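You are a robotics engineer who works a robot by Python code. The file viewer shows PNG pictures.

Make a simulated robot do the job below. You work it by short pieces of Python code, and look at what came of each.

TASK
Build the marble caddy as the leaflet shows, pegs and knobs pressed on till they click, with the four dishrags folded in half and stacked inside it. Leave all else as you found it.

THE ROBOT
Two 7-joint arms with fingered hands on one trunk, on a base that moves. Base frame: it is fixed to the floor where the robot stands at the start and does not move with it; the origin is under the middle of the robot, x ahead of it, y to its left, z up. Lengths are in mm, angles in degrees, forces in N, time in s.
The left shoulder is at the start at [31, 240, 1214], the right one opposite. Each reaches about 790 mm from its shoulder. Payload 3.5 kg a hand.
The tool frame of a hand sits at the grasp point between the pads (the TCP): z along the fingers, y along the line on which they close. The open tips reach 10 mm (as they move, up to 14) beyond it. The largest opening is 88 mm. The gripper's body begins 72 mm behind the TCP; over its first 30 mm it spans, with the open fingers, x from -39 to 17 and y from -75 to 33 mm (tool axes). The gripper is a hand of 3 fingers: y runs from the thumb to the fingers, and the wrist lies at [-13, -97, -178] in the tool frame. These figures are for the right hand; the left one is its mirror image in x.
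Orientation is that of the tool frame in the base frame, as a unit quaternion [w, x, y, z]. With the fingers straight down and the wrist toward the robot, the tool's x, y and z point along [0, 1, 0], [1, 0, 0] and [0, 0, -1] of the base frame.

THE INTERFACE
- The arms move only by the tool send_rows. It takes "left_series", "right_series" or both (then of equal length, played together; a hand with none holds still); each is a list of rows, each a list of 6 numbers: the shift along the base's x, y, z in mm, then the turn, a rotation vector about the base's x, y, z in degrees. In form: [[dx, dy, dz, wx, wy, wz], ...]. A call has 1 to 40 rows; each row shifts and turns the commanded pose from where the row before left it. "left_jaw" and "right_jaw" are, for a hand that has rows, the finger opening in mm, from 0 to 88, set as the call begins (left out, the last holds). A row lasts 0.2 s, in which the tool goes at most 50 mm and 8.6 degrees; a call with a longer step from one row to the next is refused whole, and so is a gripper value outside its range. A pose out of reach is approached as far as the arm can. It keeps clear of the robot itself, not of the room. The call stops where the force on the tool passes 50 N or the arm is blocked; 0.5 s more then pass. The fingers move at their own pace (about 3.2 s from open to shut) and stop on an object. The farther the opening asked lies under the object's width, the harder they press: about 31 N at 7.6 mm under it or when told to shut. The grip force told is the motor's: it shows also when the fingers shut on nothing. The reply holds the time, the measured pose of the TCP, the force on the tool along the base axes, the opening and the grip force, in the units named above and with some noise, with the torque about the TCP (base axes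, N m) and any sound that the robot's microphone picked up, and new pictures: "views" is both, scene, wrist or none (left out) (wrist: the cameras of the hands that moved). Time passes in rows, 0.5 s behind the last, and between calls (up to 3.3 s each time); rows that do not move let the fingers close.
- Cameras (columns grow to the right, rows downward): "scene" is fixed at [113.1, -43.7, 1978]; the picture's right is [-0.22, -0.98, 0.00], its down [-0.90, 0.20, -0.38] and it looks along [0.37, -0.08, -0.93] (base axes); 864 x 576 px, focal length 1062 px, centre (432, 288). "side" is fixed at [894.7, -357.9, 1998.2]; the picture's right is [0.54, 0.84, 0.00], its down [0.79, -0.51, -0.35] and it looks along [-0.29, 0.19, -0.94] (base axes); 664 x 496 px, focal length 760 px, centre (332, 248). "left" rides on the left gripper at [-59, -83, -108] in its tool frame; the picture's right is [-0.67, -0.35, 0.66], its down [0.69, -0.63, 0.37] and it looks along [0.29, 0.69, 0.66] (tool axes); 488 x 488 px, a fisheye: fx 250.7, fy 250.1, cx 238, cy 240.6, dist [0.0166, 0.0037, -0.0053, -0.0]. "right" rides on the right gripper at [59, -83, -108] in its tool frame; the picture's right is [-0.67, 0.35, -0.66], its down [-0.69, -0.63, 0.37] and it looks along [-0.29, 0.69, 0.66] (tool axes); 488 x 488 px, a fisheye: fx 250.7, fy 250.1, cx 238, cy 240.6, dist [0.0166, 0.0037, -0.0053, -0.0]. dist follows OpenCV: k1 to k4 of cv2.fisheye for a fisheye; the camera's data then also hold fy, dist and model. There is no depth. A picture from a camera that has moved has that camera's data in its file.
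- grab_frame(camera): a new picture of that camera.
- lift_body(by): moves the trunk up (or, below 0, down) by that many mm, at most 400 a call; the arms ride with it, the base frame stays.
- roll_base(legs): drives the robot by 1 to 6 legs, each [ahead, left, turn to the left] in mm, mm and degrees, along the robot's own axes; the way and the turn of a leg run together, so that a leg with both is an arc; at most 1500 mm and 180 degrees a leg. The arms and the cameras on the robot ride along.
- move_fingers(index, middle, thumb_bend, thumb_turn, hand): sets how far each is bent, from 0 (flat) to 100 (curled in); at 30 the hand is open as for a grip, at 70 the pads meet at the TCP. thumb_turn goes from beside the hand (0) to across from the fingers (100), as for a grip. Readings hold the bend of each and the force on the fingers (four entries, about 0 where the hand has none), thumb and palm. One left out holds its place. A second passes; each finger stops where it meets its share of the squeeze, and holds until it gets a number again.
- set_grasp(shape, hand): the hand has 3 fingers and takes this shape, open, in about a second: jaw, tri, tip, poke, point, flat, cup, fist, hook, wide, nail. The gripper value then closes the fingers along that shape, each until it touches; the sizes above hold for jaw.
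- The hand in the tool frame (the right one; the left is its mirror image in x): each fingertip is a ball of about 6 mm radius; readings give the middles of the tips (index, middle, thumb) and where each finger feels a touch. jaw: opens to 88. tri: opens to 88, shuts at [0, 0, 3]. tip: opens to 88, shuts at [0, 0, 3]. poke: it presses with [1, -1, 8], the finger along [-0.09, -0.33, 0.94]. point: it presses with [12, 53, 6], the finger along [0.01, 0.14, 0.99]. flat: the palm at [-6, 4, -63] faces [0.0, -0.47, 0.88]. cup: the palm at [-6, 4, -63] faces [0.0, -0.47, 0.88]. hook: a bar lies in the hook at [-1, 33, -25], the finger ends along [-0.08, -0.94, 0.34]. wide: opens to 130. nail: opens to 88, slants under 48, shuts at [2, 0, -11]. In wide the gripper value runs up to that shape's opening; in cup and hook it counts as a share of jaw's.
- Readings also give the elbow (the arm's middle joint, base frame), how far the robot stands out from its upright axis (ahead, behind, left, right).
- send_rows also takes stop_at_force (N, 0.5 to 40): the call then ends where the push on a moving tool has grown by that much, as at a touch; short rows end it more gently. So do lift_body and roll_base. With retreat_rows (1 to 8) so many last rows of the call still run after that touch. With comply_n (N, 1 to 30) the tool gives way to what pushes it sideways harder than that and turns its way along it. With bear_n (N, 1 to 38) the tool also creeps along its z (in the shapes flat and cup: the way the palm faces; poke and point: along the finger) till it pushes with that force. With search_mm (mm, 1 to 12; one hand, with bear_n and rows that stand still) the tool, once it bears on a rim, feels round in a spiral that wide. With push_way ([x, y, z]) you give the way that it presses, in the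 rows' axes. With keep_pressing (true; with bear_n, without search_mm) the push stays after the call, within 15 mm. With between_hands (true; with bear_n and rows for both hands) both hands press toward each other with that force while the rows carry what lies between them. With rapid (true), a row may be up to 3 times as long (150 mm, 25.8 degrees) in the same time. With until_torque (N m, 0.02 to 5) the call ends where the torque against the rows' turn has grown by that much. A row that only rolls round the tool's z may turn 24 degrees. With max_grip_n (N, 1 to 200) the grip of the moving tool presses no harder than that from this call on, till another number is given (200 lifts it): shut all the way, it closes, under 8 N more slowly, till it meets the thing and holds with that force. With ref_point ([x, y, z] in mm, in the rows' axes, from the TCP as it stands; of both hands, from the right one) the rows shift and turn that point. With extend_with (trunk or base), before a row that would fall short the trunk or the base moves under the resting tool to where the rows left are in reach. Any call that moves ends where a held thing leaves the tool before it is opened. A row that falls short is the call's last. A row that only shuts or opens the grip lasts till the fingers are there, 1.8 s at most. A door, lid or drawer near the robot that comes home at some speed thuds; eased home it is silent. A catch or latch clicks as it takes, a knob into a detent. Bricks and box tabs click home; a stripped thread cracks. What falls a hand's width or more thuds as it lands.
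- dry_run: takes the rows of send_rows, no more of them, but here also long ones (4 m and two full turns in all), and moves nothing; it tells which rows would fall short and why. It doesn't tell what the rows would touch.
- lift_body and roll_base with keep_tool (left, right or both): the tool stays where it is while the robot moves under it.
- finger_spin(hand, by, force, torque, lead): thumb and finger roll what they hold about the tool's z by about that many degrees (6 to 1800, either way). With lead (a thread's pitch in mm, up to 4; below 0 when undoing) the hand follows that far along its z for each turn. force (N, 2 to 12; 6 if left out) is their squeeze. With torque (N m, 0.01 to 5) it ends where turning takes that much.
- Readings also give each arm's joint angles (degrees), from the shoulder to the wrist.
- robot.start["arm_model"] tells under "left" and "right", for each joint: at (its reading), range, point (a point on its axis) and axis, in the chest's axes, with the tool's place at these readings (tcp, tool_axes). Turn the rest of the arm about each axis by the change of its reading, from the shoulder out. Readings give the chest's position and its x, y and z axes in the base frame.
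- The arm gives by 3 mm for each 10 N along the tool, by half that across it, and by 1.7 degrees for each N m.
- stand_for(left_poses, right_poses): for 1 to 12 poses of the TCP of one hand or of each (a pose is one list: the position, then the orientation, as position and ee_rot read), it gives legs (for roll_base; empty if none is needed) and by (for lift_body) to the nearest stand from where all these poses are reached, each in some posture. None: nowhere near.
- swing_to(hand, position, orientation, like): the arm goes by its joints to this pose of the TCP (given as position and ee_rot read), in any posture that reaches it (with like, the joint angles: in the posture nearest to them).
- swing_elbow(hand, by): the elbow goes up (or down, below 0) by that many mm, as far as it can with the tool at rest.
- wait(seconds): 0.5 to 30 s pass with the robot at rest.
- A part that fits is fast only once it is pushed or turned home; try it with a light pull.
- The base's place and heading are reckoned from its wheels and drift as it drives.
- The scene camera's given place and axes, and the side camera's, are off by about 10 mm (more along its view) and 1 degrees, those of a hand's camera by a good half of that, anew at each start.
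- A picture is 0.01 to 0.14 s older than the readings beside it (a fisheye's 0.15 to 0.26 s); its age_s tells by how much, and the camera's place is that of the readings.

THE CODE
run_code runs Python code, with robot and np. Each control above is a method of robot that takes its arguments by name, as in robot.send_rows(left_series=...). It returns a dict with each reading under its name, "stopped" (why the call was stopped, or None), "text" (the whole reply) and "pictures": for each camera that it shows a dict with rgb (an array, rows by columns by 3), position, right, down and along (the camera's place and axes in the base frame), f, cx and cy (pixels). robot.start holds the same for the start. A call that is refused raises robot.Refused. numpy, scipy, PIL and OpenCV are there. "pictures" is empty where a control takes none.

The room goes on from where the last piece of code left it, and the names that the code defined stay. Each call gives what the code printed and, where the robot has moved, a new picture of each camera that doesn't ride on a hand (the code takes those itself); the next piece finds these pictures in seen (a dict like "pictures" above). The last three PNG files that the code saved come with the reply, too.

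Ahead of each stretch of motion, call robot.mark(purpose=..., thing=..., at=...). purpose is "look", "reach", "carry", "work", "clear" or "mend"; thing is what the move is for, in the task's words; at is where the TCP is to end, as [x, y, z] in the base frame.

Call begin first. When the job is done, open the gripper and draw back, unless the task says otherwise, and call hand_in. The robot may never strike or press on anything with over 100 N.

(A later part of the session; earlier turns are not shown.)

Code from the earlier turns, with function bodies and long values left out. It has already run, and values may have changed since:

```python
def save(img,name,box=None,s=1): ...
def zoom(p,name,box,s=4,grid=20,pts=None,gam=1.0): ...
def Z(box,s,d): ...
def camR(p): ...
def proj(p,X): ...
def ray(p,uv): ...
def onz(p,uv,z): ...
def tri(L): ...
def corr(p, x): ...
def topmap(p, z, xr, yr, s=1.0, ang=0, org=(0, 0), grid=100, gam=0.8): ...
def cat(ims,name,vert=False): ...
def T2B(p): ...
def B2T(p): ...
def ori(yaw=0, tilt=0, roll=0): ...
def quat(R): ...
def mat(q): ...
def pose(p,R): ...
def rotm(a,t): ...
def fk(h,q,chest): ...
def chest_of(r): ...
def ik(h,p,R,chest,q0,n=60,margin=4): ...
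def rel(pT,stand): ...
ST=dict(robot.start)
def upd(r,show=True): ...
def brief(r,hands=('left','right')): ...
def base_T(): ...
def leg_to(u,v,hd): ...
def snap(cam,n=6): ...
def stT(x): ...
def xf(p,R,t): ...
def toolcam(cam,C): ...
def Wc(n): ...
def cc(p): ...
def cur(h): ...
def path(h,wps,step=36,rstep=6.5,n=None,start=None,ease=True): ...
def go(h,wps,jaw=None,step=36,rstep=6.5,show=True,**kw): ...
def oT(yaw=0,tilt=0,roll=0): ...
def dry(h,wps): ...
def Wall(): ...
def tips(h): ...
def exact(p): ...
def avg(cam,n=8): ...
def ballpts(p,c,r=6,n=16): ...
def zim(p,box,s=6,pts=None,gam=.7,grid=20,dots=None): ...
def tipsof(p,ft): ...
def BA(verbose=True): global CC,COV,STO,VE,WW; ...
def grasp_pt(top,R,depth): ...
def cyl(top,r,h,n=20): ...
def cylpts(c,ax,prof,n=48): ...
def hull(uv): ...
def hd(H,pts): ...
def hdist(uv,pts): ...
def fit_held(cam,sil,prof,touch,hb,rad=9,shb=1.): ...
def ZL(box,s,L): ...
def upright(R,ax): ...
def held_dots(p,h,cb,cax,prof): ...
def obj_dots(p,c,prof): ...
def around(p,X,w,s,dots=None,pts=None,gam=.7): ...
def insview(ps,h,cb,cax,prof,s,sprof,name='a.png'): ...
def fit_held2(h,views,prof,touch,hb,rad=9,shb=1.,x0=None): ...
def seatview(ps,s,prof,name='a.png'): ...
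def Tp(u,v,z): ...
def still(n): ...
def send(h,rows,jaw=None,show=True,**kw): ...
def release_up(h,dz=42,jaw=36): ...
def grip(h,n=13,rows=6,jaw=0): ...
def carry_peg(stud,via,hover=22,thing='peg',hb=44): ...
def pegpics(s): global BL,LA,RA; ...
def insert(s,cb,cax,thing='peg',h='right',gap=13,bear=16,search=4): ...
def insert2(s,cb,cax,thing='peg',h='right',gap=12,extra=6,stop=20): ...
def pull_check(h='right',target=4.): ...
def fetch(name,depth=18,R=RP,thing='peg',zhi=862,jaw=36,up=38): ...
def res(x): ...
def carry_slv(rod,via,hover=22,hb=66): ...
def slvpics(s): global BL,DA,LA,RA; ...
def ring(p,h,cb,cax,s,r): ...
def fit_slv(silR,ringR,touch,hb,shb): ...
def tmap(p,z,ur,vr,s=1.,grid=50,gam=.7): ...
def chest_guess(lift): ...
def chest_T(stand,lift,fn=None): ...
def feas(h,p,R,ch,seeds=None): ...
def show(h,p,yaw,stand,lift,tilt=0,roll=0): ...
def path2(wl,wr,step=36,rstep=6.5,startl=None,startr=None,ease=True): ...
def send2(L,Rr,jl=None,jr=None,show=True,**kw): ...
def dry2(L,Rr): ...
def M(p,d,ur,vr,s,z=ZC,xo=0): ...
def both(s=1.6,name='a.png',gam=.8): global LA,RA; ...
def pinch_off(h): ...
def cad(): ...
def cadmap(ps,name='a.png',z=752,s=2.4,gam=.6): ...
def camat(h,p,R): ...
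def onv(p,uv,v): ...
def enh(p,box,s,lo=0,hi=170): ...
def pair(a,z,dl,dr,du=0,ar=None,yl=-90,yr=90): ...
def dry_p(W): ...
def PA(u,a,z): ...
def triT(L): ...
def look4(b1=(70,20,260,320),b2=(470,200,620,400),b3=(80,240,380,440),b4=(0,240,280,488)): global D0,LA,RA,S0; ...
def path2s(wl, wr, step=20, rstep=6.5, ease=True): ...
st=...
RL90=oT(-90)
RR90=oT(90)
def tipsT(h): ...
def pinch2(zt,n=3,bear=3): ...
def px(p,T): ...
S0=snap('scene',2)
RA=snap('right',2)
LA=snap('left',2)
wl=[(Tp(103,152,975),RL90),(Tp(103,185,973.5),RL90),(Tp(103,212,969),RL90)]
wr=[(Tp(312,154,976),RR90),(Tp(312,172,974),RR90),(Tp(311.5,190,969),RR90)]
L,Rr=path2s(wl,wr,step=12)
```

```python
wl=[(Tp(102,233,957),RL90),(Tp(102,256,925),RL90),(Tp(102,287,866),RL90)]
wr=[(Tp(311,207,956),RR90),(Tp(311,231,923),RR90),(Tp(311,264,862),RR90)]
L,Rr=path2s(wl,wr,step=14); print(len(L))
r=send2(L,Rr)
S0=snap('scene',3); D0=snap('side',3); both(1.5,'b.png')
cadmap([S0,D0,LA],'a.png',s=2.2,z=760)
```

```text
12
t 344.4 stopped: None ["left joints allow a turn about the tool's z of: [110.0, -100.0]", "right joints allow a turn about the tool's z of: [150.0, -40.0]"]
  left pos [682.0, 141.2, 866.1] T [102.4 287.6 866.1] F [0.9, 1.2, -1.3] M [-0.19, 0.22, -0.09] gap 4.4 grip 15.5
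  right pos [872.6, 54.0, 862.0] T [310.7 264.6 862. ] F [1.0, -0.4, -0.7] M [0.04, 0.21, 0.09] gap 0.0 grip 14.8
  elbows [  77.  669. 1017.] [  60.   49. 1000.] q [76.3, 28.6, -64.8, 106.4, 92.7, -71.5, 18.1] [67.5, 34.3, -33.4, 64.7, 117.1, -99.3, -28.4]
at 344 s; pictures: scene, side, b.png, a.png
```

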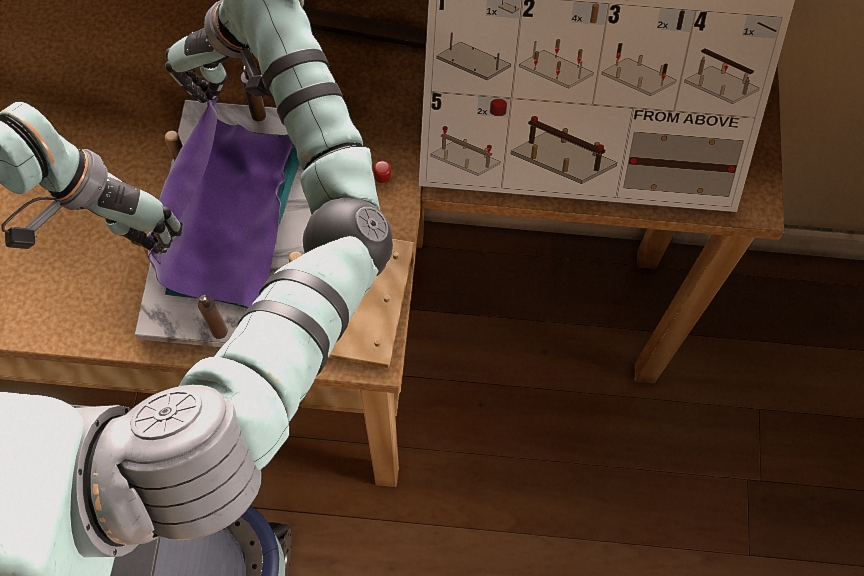

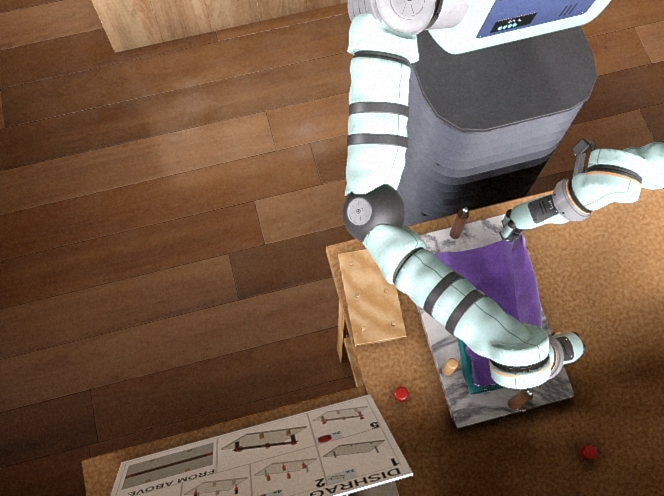

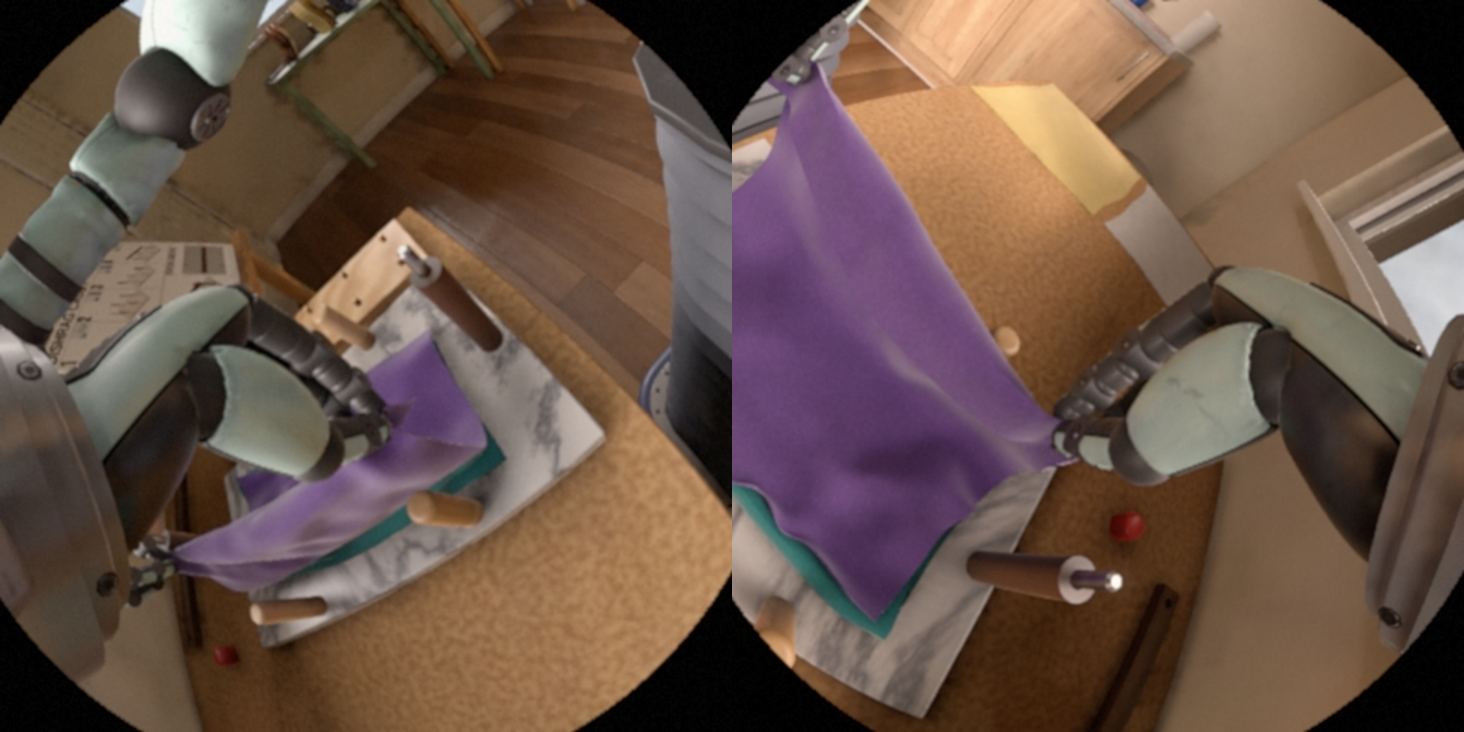

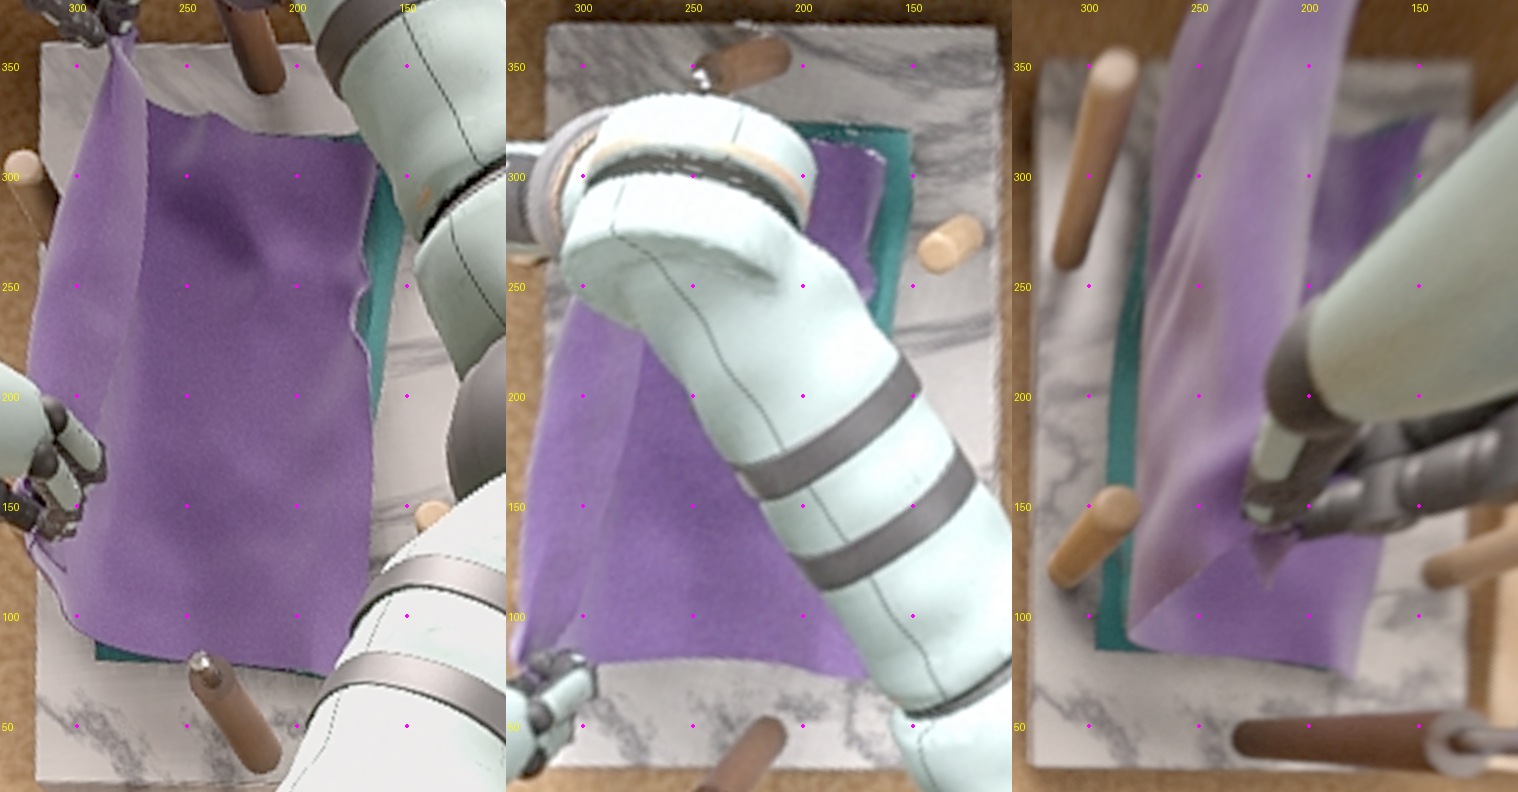

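```python
wl=[(Tp(98,252,856),RL90),(Tp(93,220,827),RL90),(Tp(90,199,785),RL90)]
wr=[(Tp(307,237,852),RR90),(Tp(303,208,825),RR90),(Tp(300,190,786),RR90)]
L,Rr=path2s(wl,wr,step=16); print(len(L),dry2(L,Rr))
robot.mark(purpose='work',thing='purple dishrag',at=wl[-1][0].round().tolist())
r=send2(L,Rr)
S0=snap('scene',3); D0=snap('side',3); both(1.5,'b.png')
cadmap([S0,D0,RA],'a.png',s=2.2,z=763)
```

```text
10 ['every row is in reach', 'left fingertips at the last pose, as now bent (base frame): [[636.0, 56.0, 783.0], [649.0, 53.0, 783.0], [642.0, 62.0, 785.0]]']
t 347.0 stopped: None ["left joints allow a turn about the tool's z of: [70.0, -90.0]", "right joints allow a turn about the tool's z of: [140.0, -30.0]"]
  left pos [642.3, 60.5, 785.0] T [ 90.  198.5 785. ] F [-0.8, 1.0, -1.6] M [-0.19, -0.03, -0.09] gap 4.4 grip 15.4
  right pos [839.2, -13.4, 786.0] T [300.2 190.2 786. ] F [0.9, -0.4, -1.3] M [0.16, 0.14, -0.18] gap 0.0 grip 15.3
  elbows [ 60. 581. 973.] [ 31.  22. 968.] q [73.1, 10.1, -71.1, 86.8, 80.0, -64.1, 14.5] [58.2, 37.0, -29.8, 60.3, 116.2, -97.9, -42.8]
at 347 s; pictures: scene, side, b.png, a.png
```

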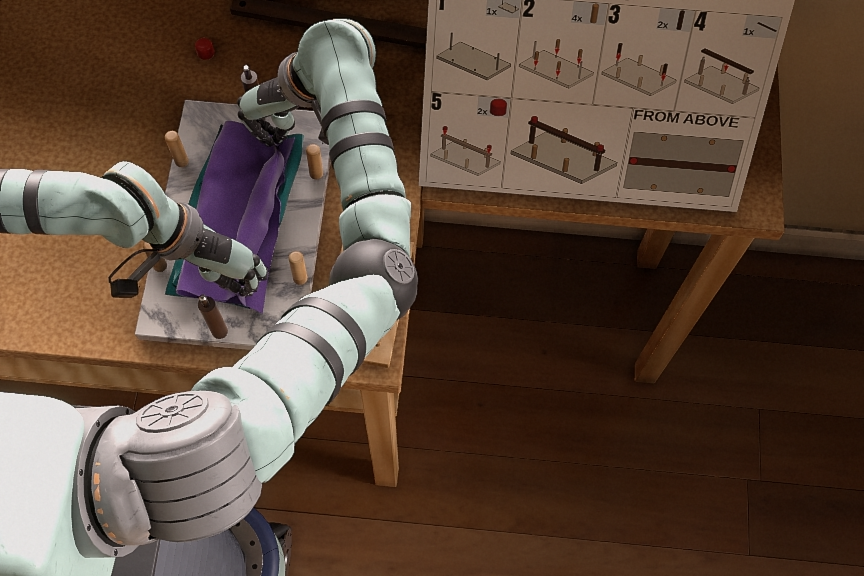

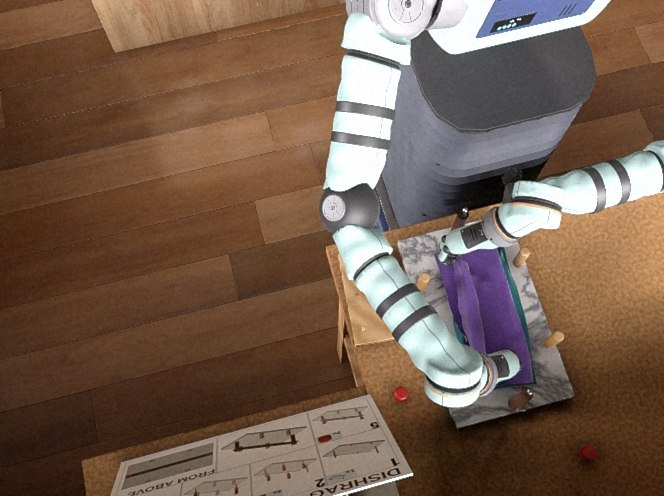

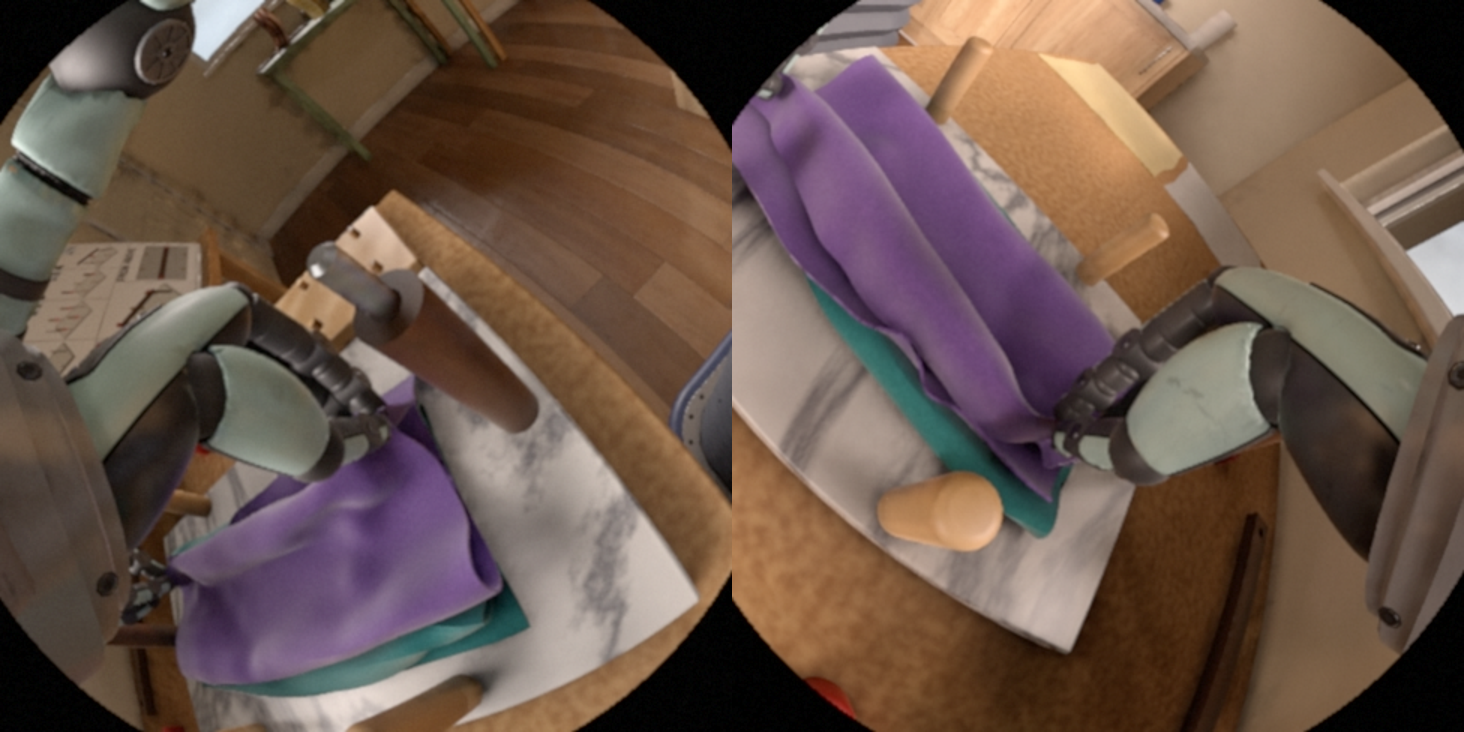

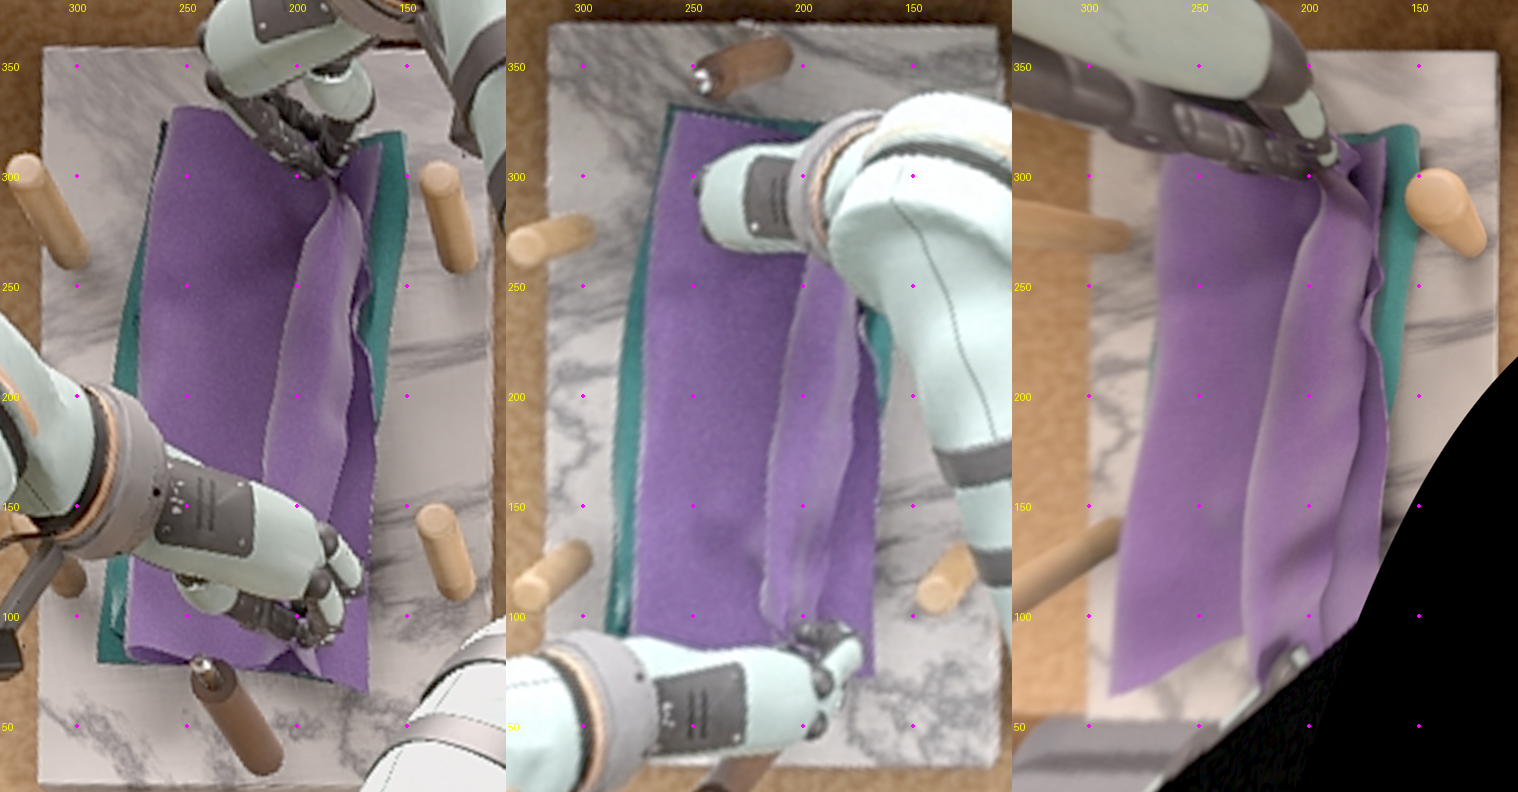

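```python
wl=[(Tp(88,186,787),RL90),(Tp(87,184,777),RL90)]
wr=[(Tp(300,184,787),RR90),(Tp(299.5,183,780),RR90)]
L,Rr=path2s(wl,wr,step=7); print(len(L))
r=send2(L,Rr)
robot.mark(purpose='clear',thing='purple dishrag',at=Tp(90,195,880).round().tolist())
r=send2(still(4),still(4),22,22)
S0=snap('scene',3); D0=snap('side',3); both(1.5,'b.png')
cadmap([S0,D0,RA],'a.png',s=2.2,z=763)
```

```text
5
t 348.6 stopped: None ["left joints allow a turn about the tool's z of: [60.0, -80.0]", "right joints allow a turn about the tool's z of: [140.0, -30.0]"]
  left pos [634.8, 47.7, 777.2] T [ 86.9 184.  777.2] F [-2.0, 0.1, -2.4] M [-0.2, -0.21, 0.16] gap 4.4 grip 14.4
  right pos [836.2, -20.2, 780.1] T [299.5 182.8 780.1] F [0.0, -0.6, -0.4] M [-0.03, -0.02, -0.18] gap 0.0 grip 15.0
  elbows [ 55. 567. 969.] [ 30.  20. 966.] q [72.8, 7.3, -71.5, 83.4, 79.2, -62.6, 12.7] [57.7, 37.2, -29.5, 59.4, 116.2, -97.9, -44.3]
t 350.2 stopped: None ["left joints allow a turn about the tool's z of: [60.0, -80.0]", "right joints allow a turn about the tool's z of: [140.0, -30.0]"]
  left pos [634.8, 47.7, 776.7] T [ 86.9 184.  776.7] F [-1.3, 0.2, -2.6] M [-0.19, -0.06, 0.06] gap 22.8 grip 0.0
  right pos [836.3, -20.4, 780.2] T [299.6 182.6 780.2] F [0.0, -0.6, -0.4] M [-0.03, -0.02, -0.19] gap 21.4 grip 0.1
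  elbows [ 55. 567. 968.] [ 30.  20. 966.] q [72.7, 7.3, -71.5, 83.3, 79.1, -62.6, 12.6] [57.7, 37.2, -29.5, 59.5, 116.2, -97.9, -44.2]
at 350 s; pictures: scene, side, b.png, a.png
```

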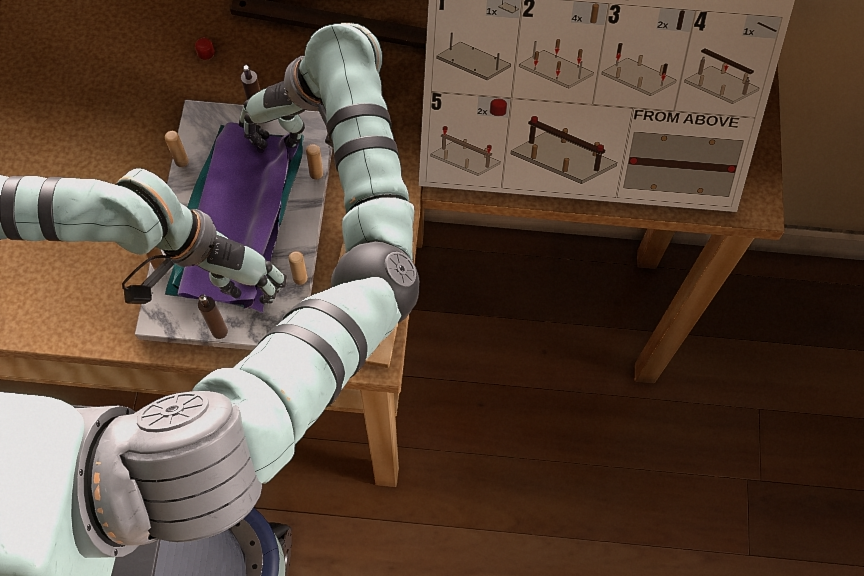

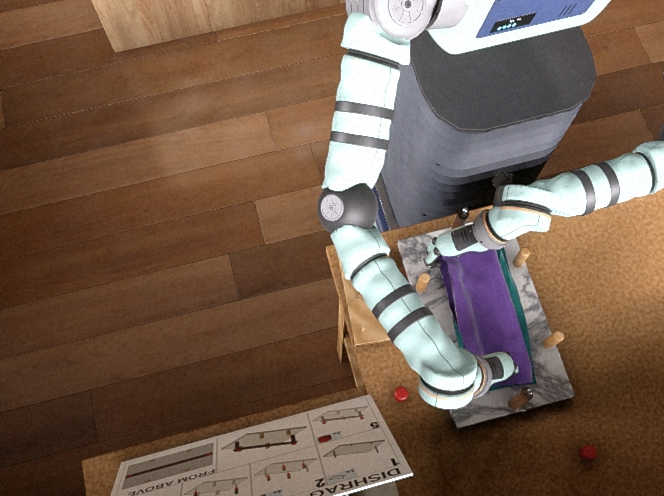

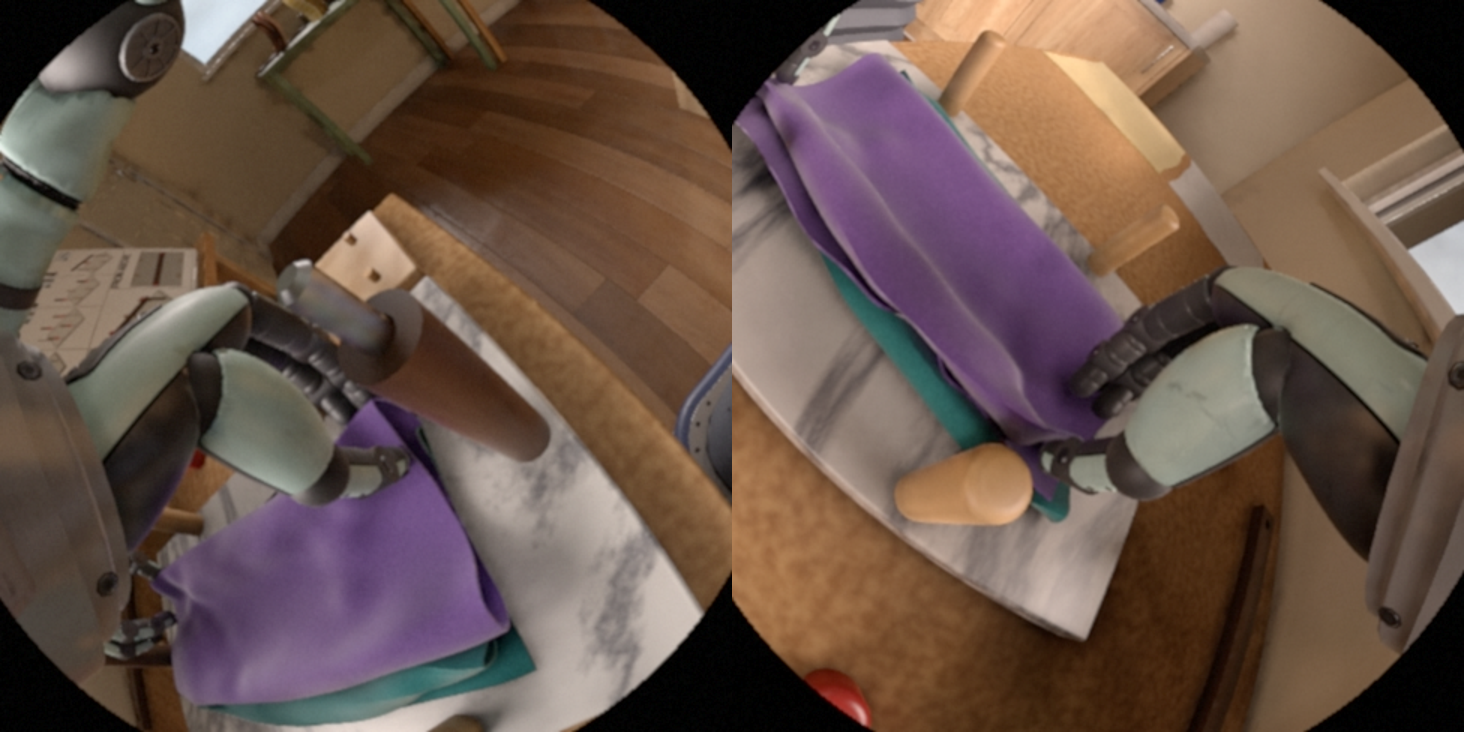

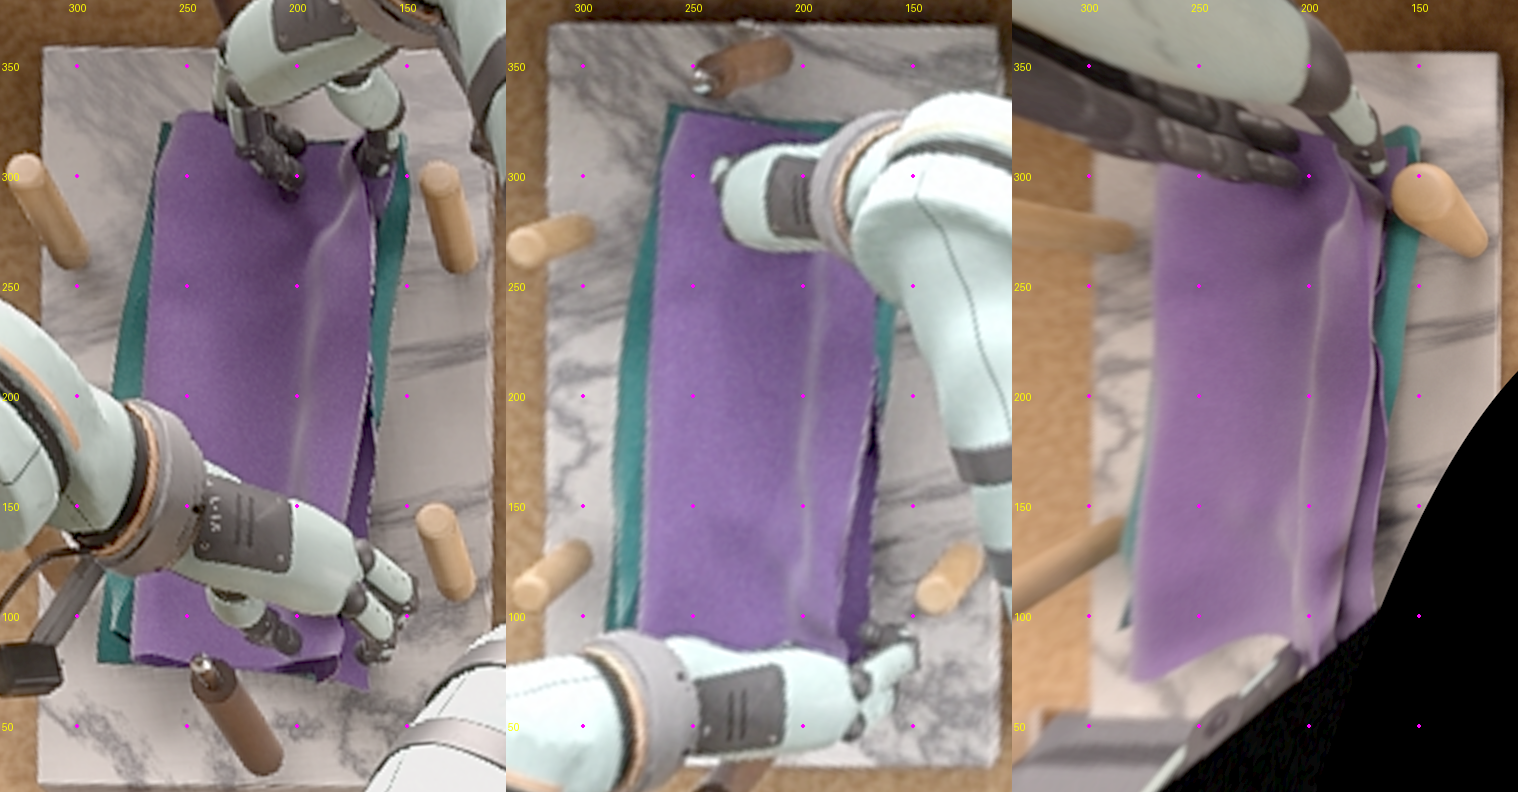

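```python
for p in [(139,660,741),(139,420,741),(25,400,741),(25,430,741),(40,420,1050),(330,665,741),(120,400,741)]: print(p,show('left',np.array(p,float),-90,st,-100))
for p in [(250,400,741),(250,430,741),(255,430,1050)]: print(p,show('right',np.array(p,float),90,st,-100))
wl=[(Tp(88,186,830),RL90),(Tp(95,260,885),RL90),(Tp(125,500,880),RL90),(Tp(139,640,800),RL90),(Tp(139,660,770),RL90)]
wr=[(Tp(298,183,830),RR90),(Tp(295,215,875),RR90),(Tp(280,270,900),RR90),(Tp(275,282,900),RR90),(Tp(274,284,900),RR90)]
L,Rr=path2s(wl,wr,step=36); print(len(L),dry2(L,Rr))
```

```text
(139, 660, 741) l e=0 q=[15, 36, -3, 97, 112, -115, -35] elb=[-130, 794, 878]
(139, 420, 741) l e=0 q=[30, 22, -34, 100, 87, -94, -16] elb=[-58, 706, 866]
(25, 400, 741) l e=0 q=[12, 17, -36, 120, 76, -103, -5] elb=[-151, 693, 826]
(25, 430, 741) l e=0 q=[1, 1, -20, 122, 79, -126, -13] elb=[-211, 621, 811]
(40, 420, 1050) l e=0 q=[61, 21, -16, 132, 144, -144, 66] elb=[66, 671, 986]
(330, 665, 741) l e=4 q=[68, 26, 2, 7, 87, -101, -80] elb=[72, 694, 1011]
(120, 400, 741) l e=0 q=[29, 21, -36, 103, 84, -93, -12] elb=[-63, 699, 860]
(250, 400, 741) r e=0 q=[50, 11, -34, 64, 89, -86, -31] elb=[27, 139, 920]
(250, 430, 741) r e=0 q=[53, 8, -35, 59, 87, -83, -31] elb=[32, 161, 927]
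(255, 430, 1050) r e=0 q=[86, 25, -42, 72, 123, -101, 2] elb=[106, 127, 1111]
19 ['every row is in reach', 'left fingertips at the last pose, as now bent (base frame): [[824.0, 468.0, 767.0], [837.0, 464.0, 766.0], [840.0, 500.0, 768.0]]']
at 350 s; pictures: scene, side
```

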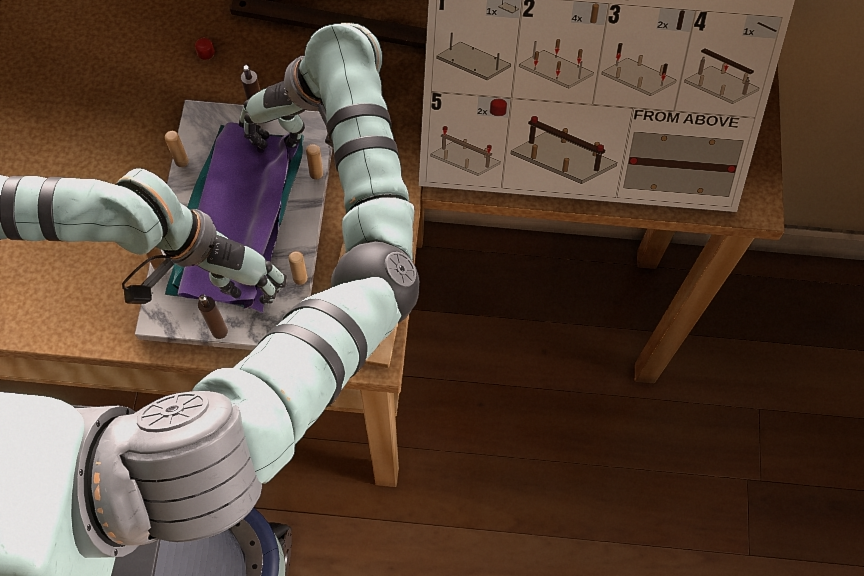

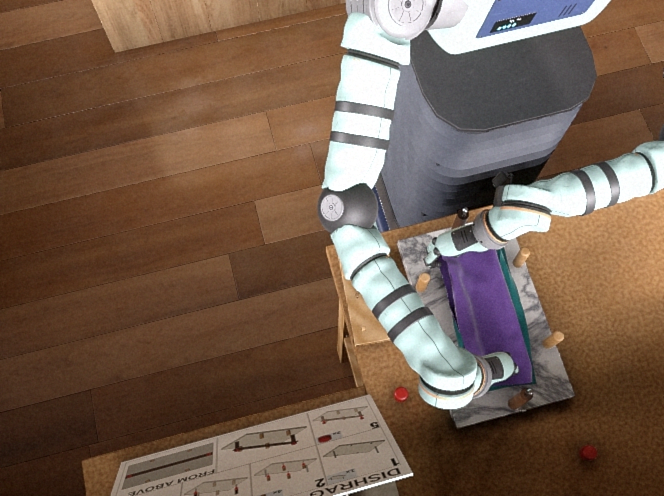

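```python
wl[-1]=(Tp(139,660,752),RL90)
L,Rr=path2s(wl,wr,step=36)
robot.mark(purpose='reach',thing='yellow dishrag',at=wl[-1][0].round().tolist())
r=send2(L,Rr,26,28)
S0=snap('scene',3); D0=snap('side',3); both(1.5,'b.png')
cadmap([S0,D0,RA],'a.png',s=2.2,z=763)
cat([tmap(LA,731,(-10,300),(590,900),2.6,grid=20)],'c.png'); print(tipsT('left'))
```

```text
t 355.4 stopped: None ["left joints allow a turn about the tool's z of: [200.0, -190.0]", "right joints allow a turn about the tool's z of: [140.0, -70.0]"]
  left pos [833.7, 483.2, 752.5] T [139.  659.9 752.5] F [1.2, 1.8, -0.7] M [-0.22, 0.27, 0.08] gap 26.5 grip 0.0
  right pos [843.6, 83.7, 899.5] T [273.9 283.7 899.5] F [1.1, -1.5, 0.0] M [0.15, 0.2, -0.04] gap 26.5 grip 0.1
  elbows [ -97.  884. 1012.] [  54.   27. 1006.] q [35.9, 70.4, -42.7, 99.7, 124.9, -69.4, -52.4] [66.7, 38.8, -34.7, 79.8, 119.1, -99.2, -16.5]
[[133.9 641.5 749.8]
 [147.6 640.6 748.6]
 [139.5 679.6 751.1]]
at 355 s; pictures: scene, side, b.png, a.png, c.png
```

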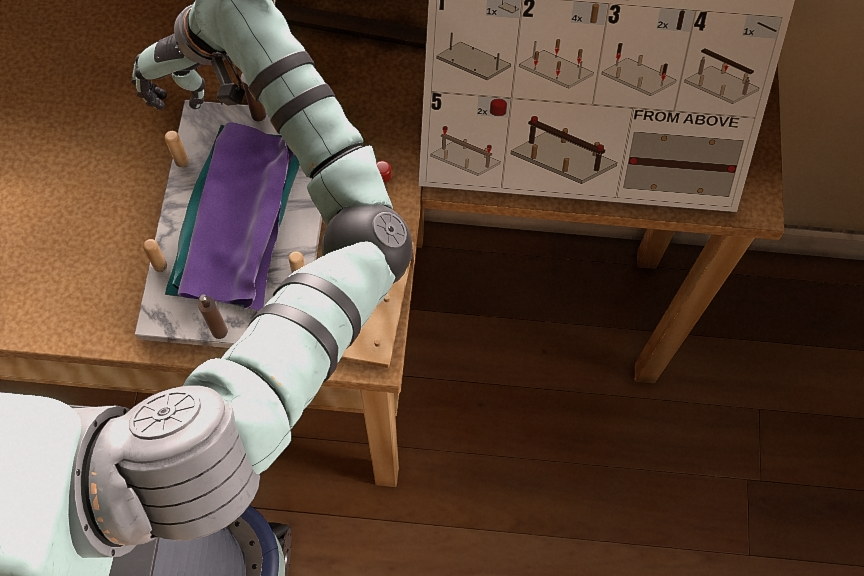

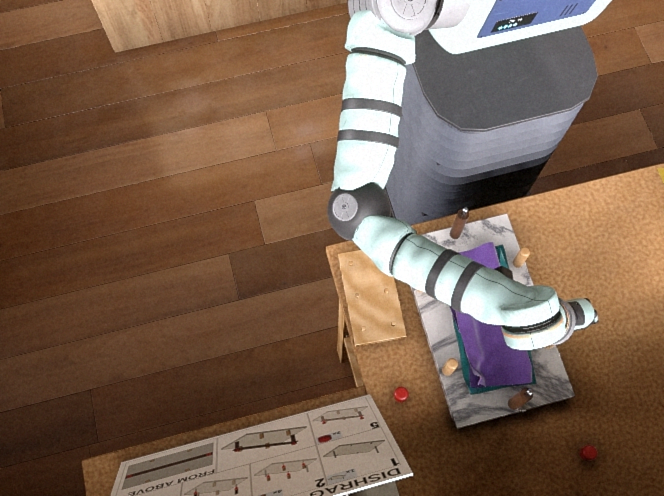

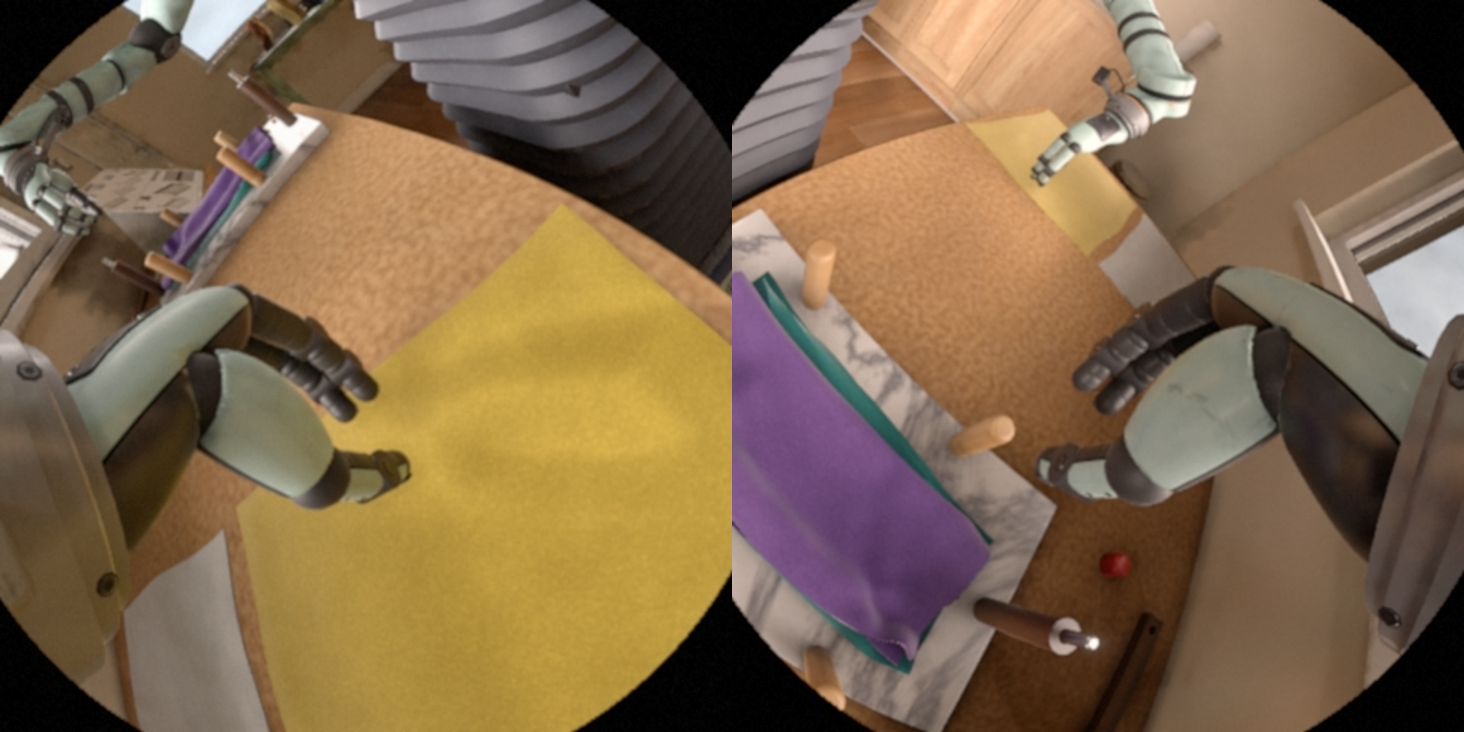

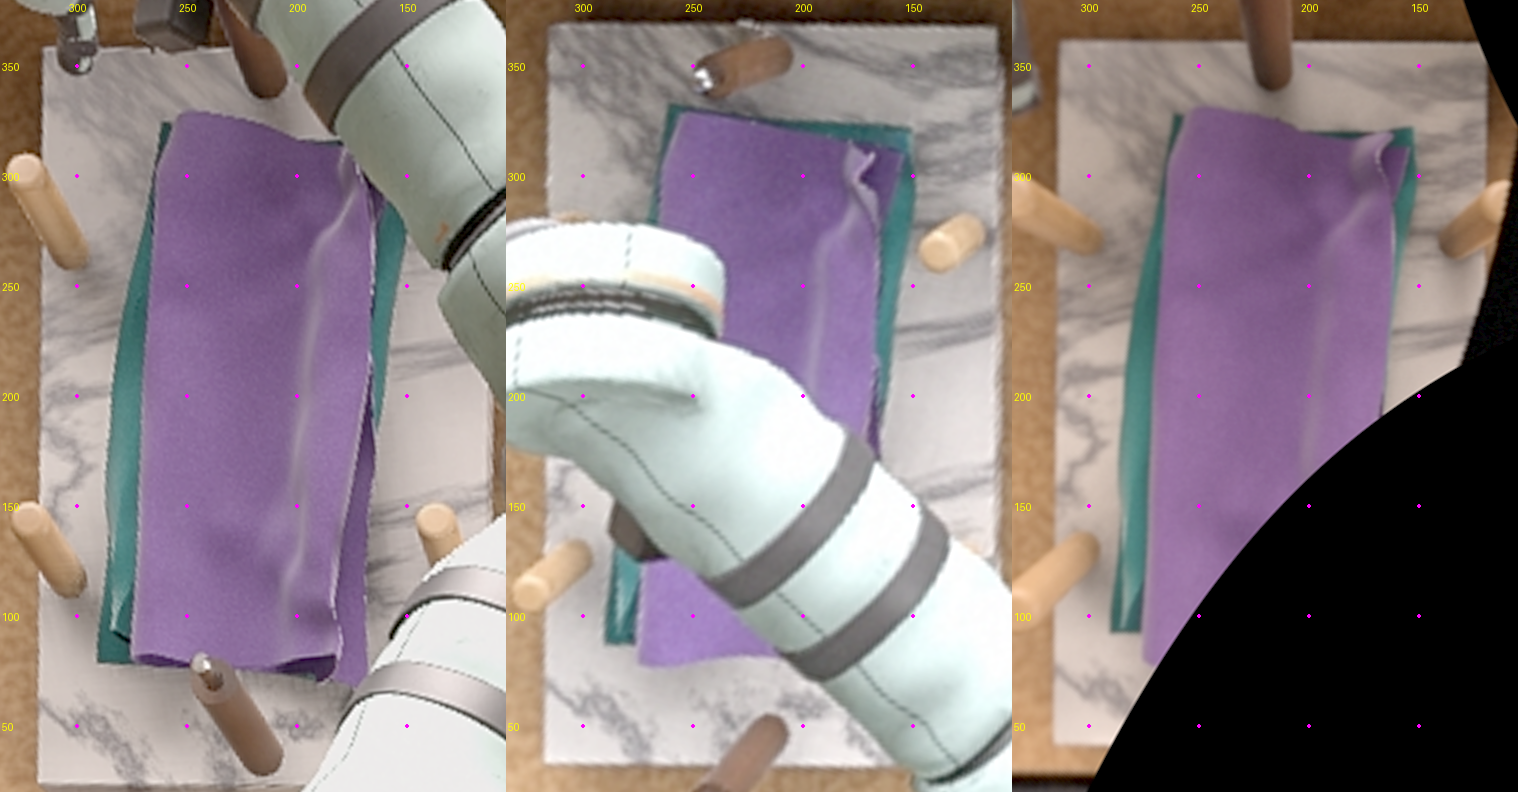

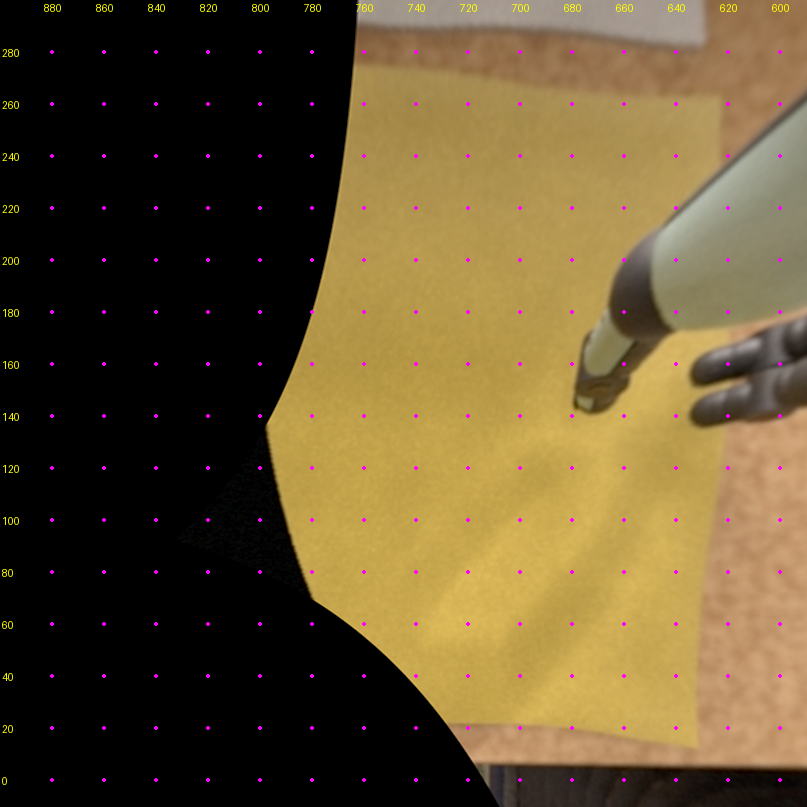

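```python
def slide(h,p_press,p_end,bear=3,step=24):
    d=p_press-cur(h)[0]
    send(h,[np.r_[d*.6,0,0,0].tolist(),np.r_[d*.4,0,0,0].tolist()]+still(2),bear_n=bear)
    p0,R0=cur(h); e=np.array(p_end,float); e[2]=p0[2]
    rows=[[a,b,0,0,0,0] for a,b,*_ in path(h,[(e,R0)],step=step)]
    return send(h,rows,bear_n=bear)
robot.mark(purpose='work',thing='yellow dishrag',at=Tp(150,420,741).round().tolist())
r=slide('left',Tp(143,660,742.5),Tp(150,420,741))
S0=snap('scene',3); D0=snap('side',3); both(1.5,'b.png')
cat([tmap(p,731,(-10,330),(330,680),1.45) for p in (S0,RA,LA)],'c.png')
```

```text
t 356.4 stopped: None ["left joints allow a turn about the tool's z of: [200.0, -190.0]"]
  left pos [837.1, 481.4, 741.5] T [142.8 659.3 741.5] F [-1.3, 1.8, 3.2] M [-0.21, 0.15, -0.12] gap 26.9 grip 0.1
t 359.5 stopped: None ["left joints allow a turn about the tool's z of: [220.0, -130.0]"]
  left pos [768.9, 252.3, 742.2] T [150.  420.4 742.2] F [0.6, 3.5, 4.2] M [-0.29, 0.0, 0.06] gap 25.8 grip 0.1
at 360 s; pictures: scene, side, b.png, c.png
```

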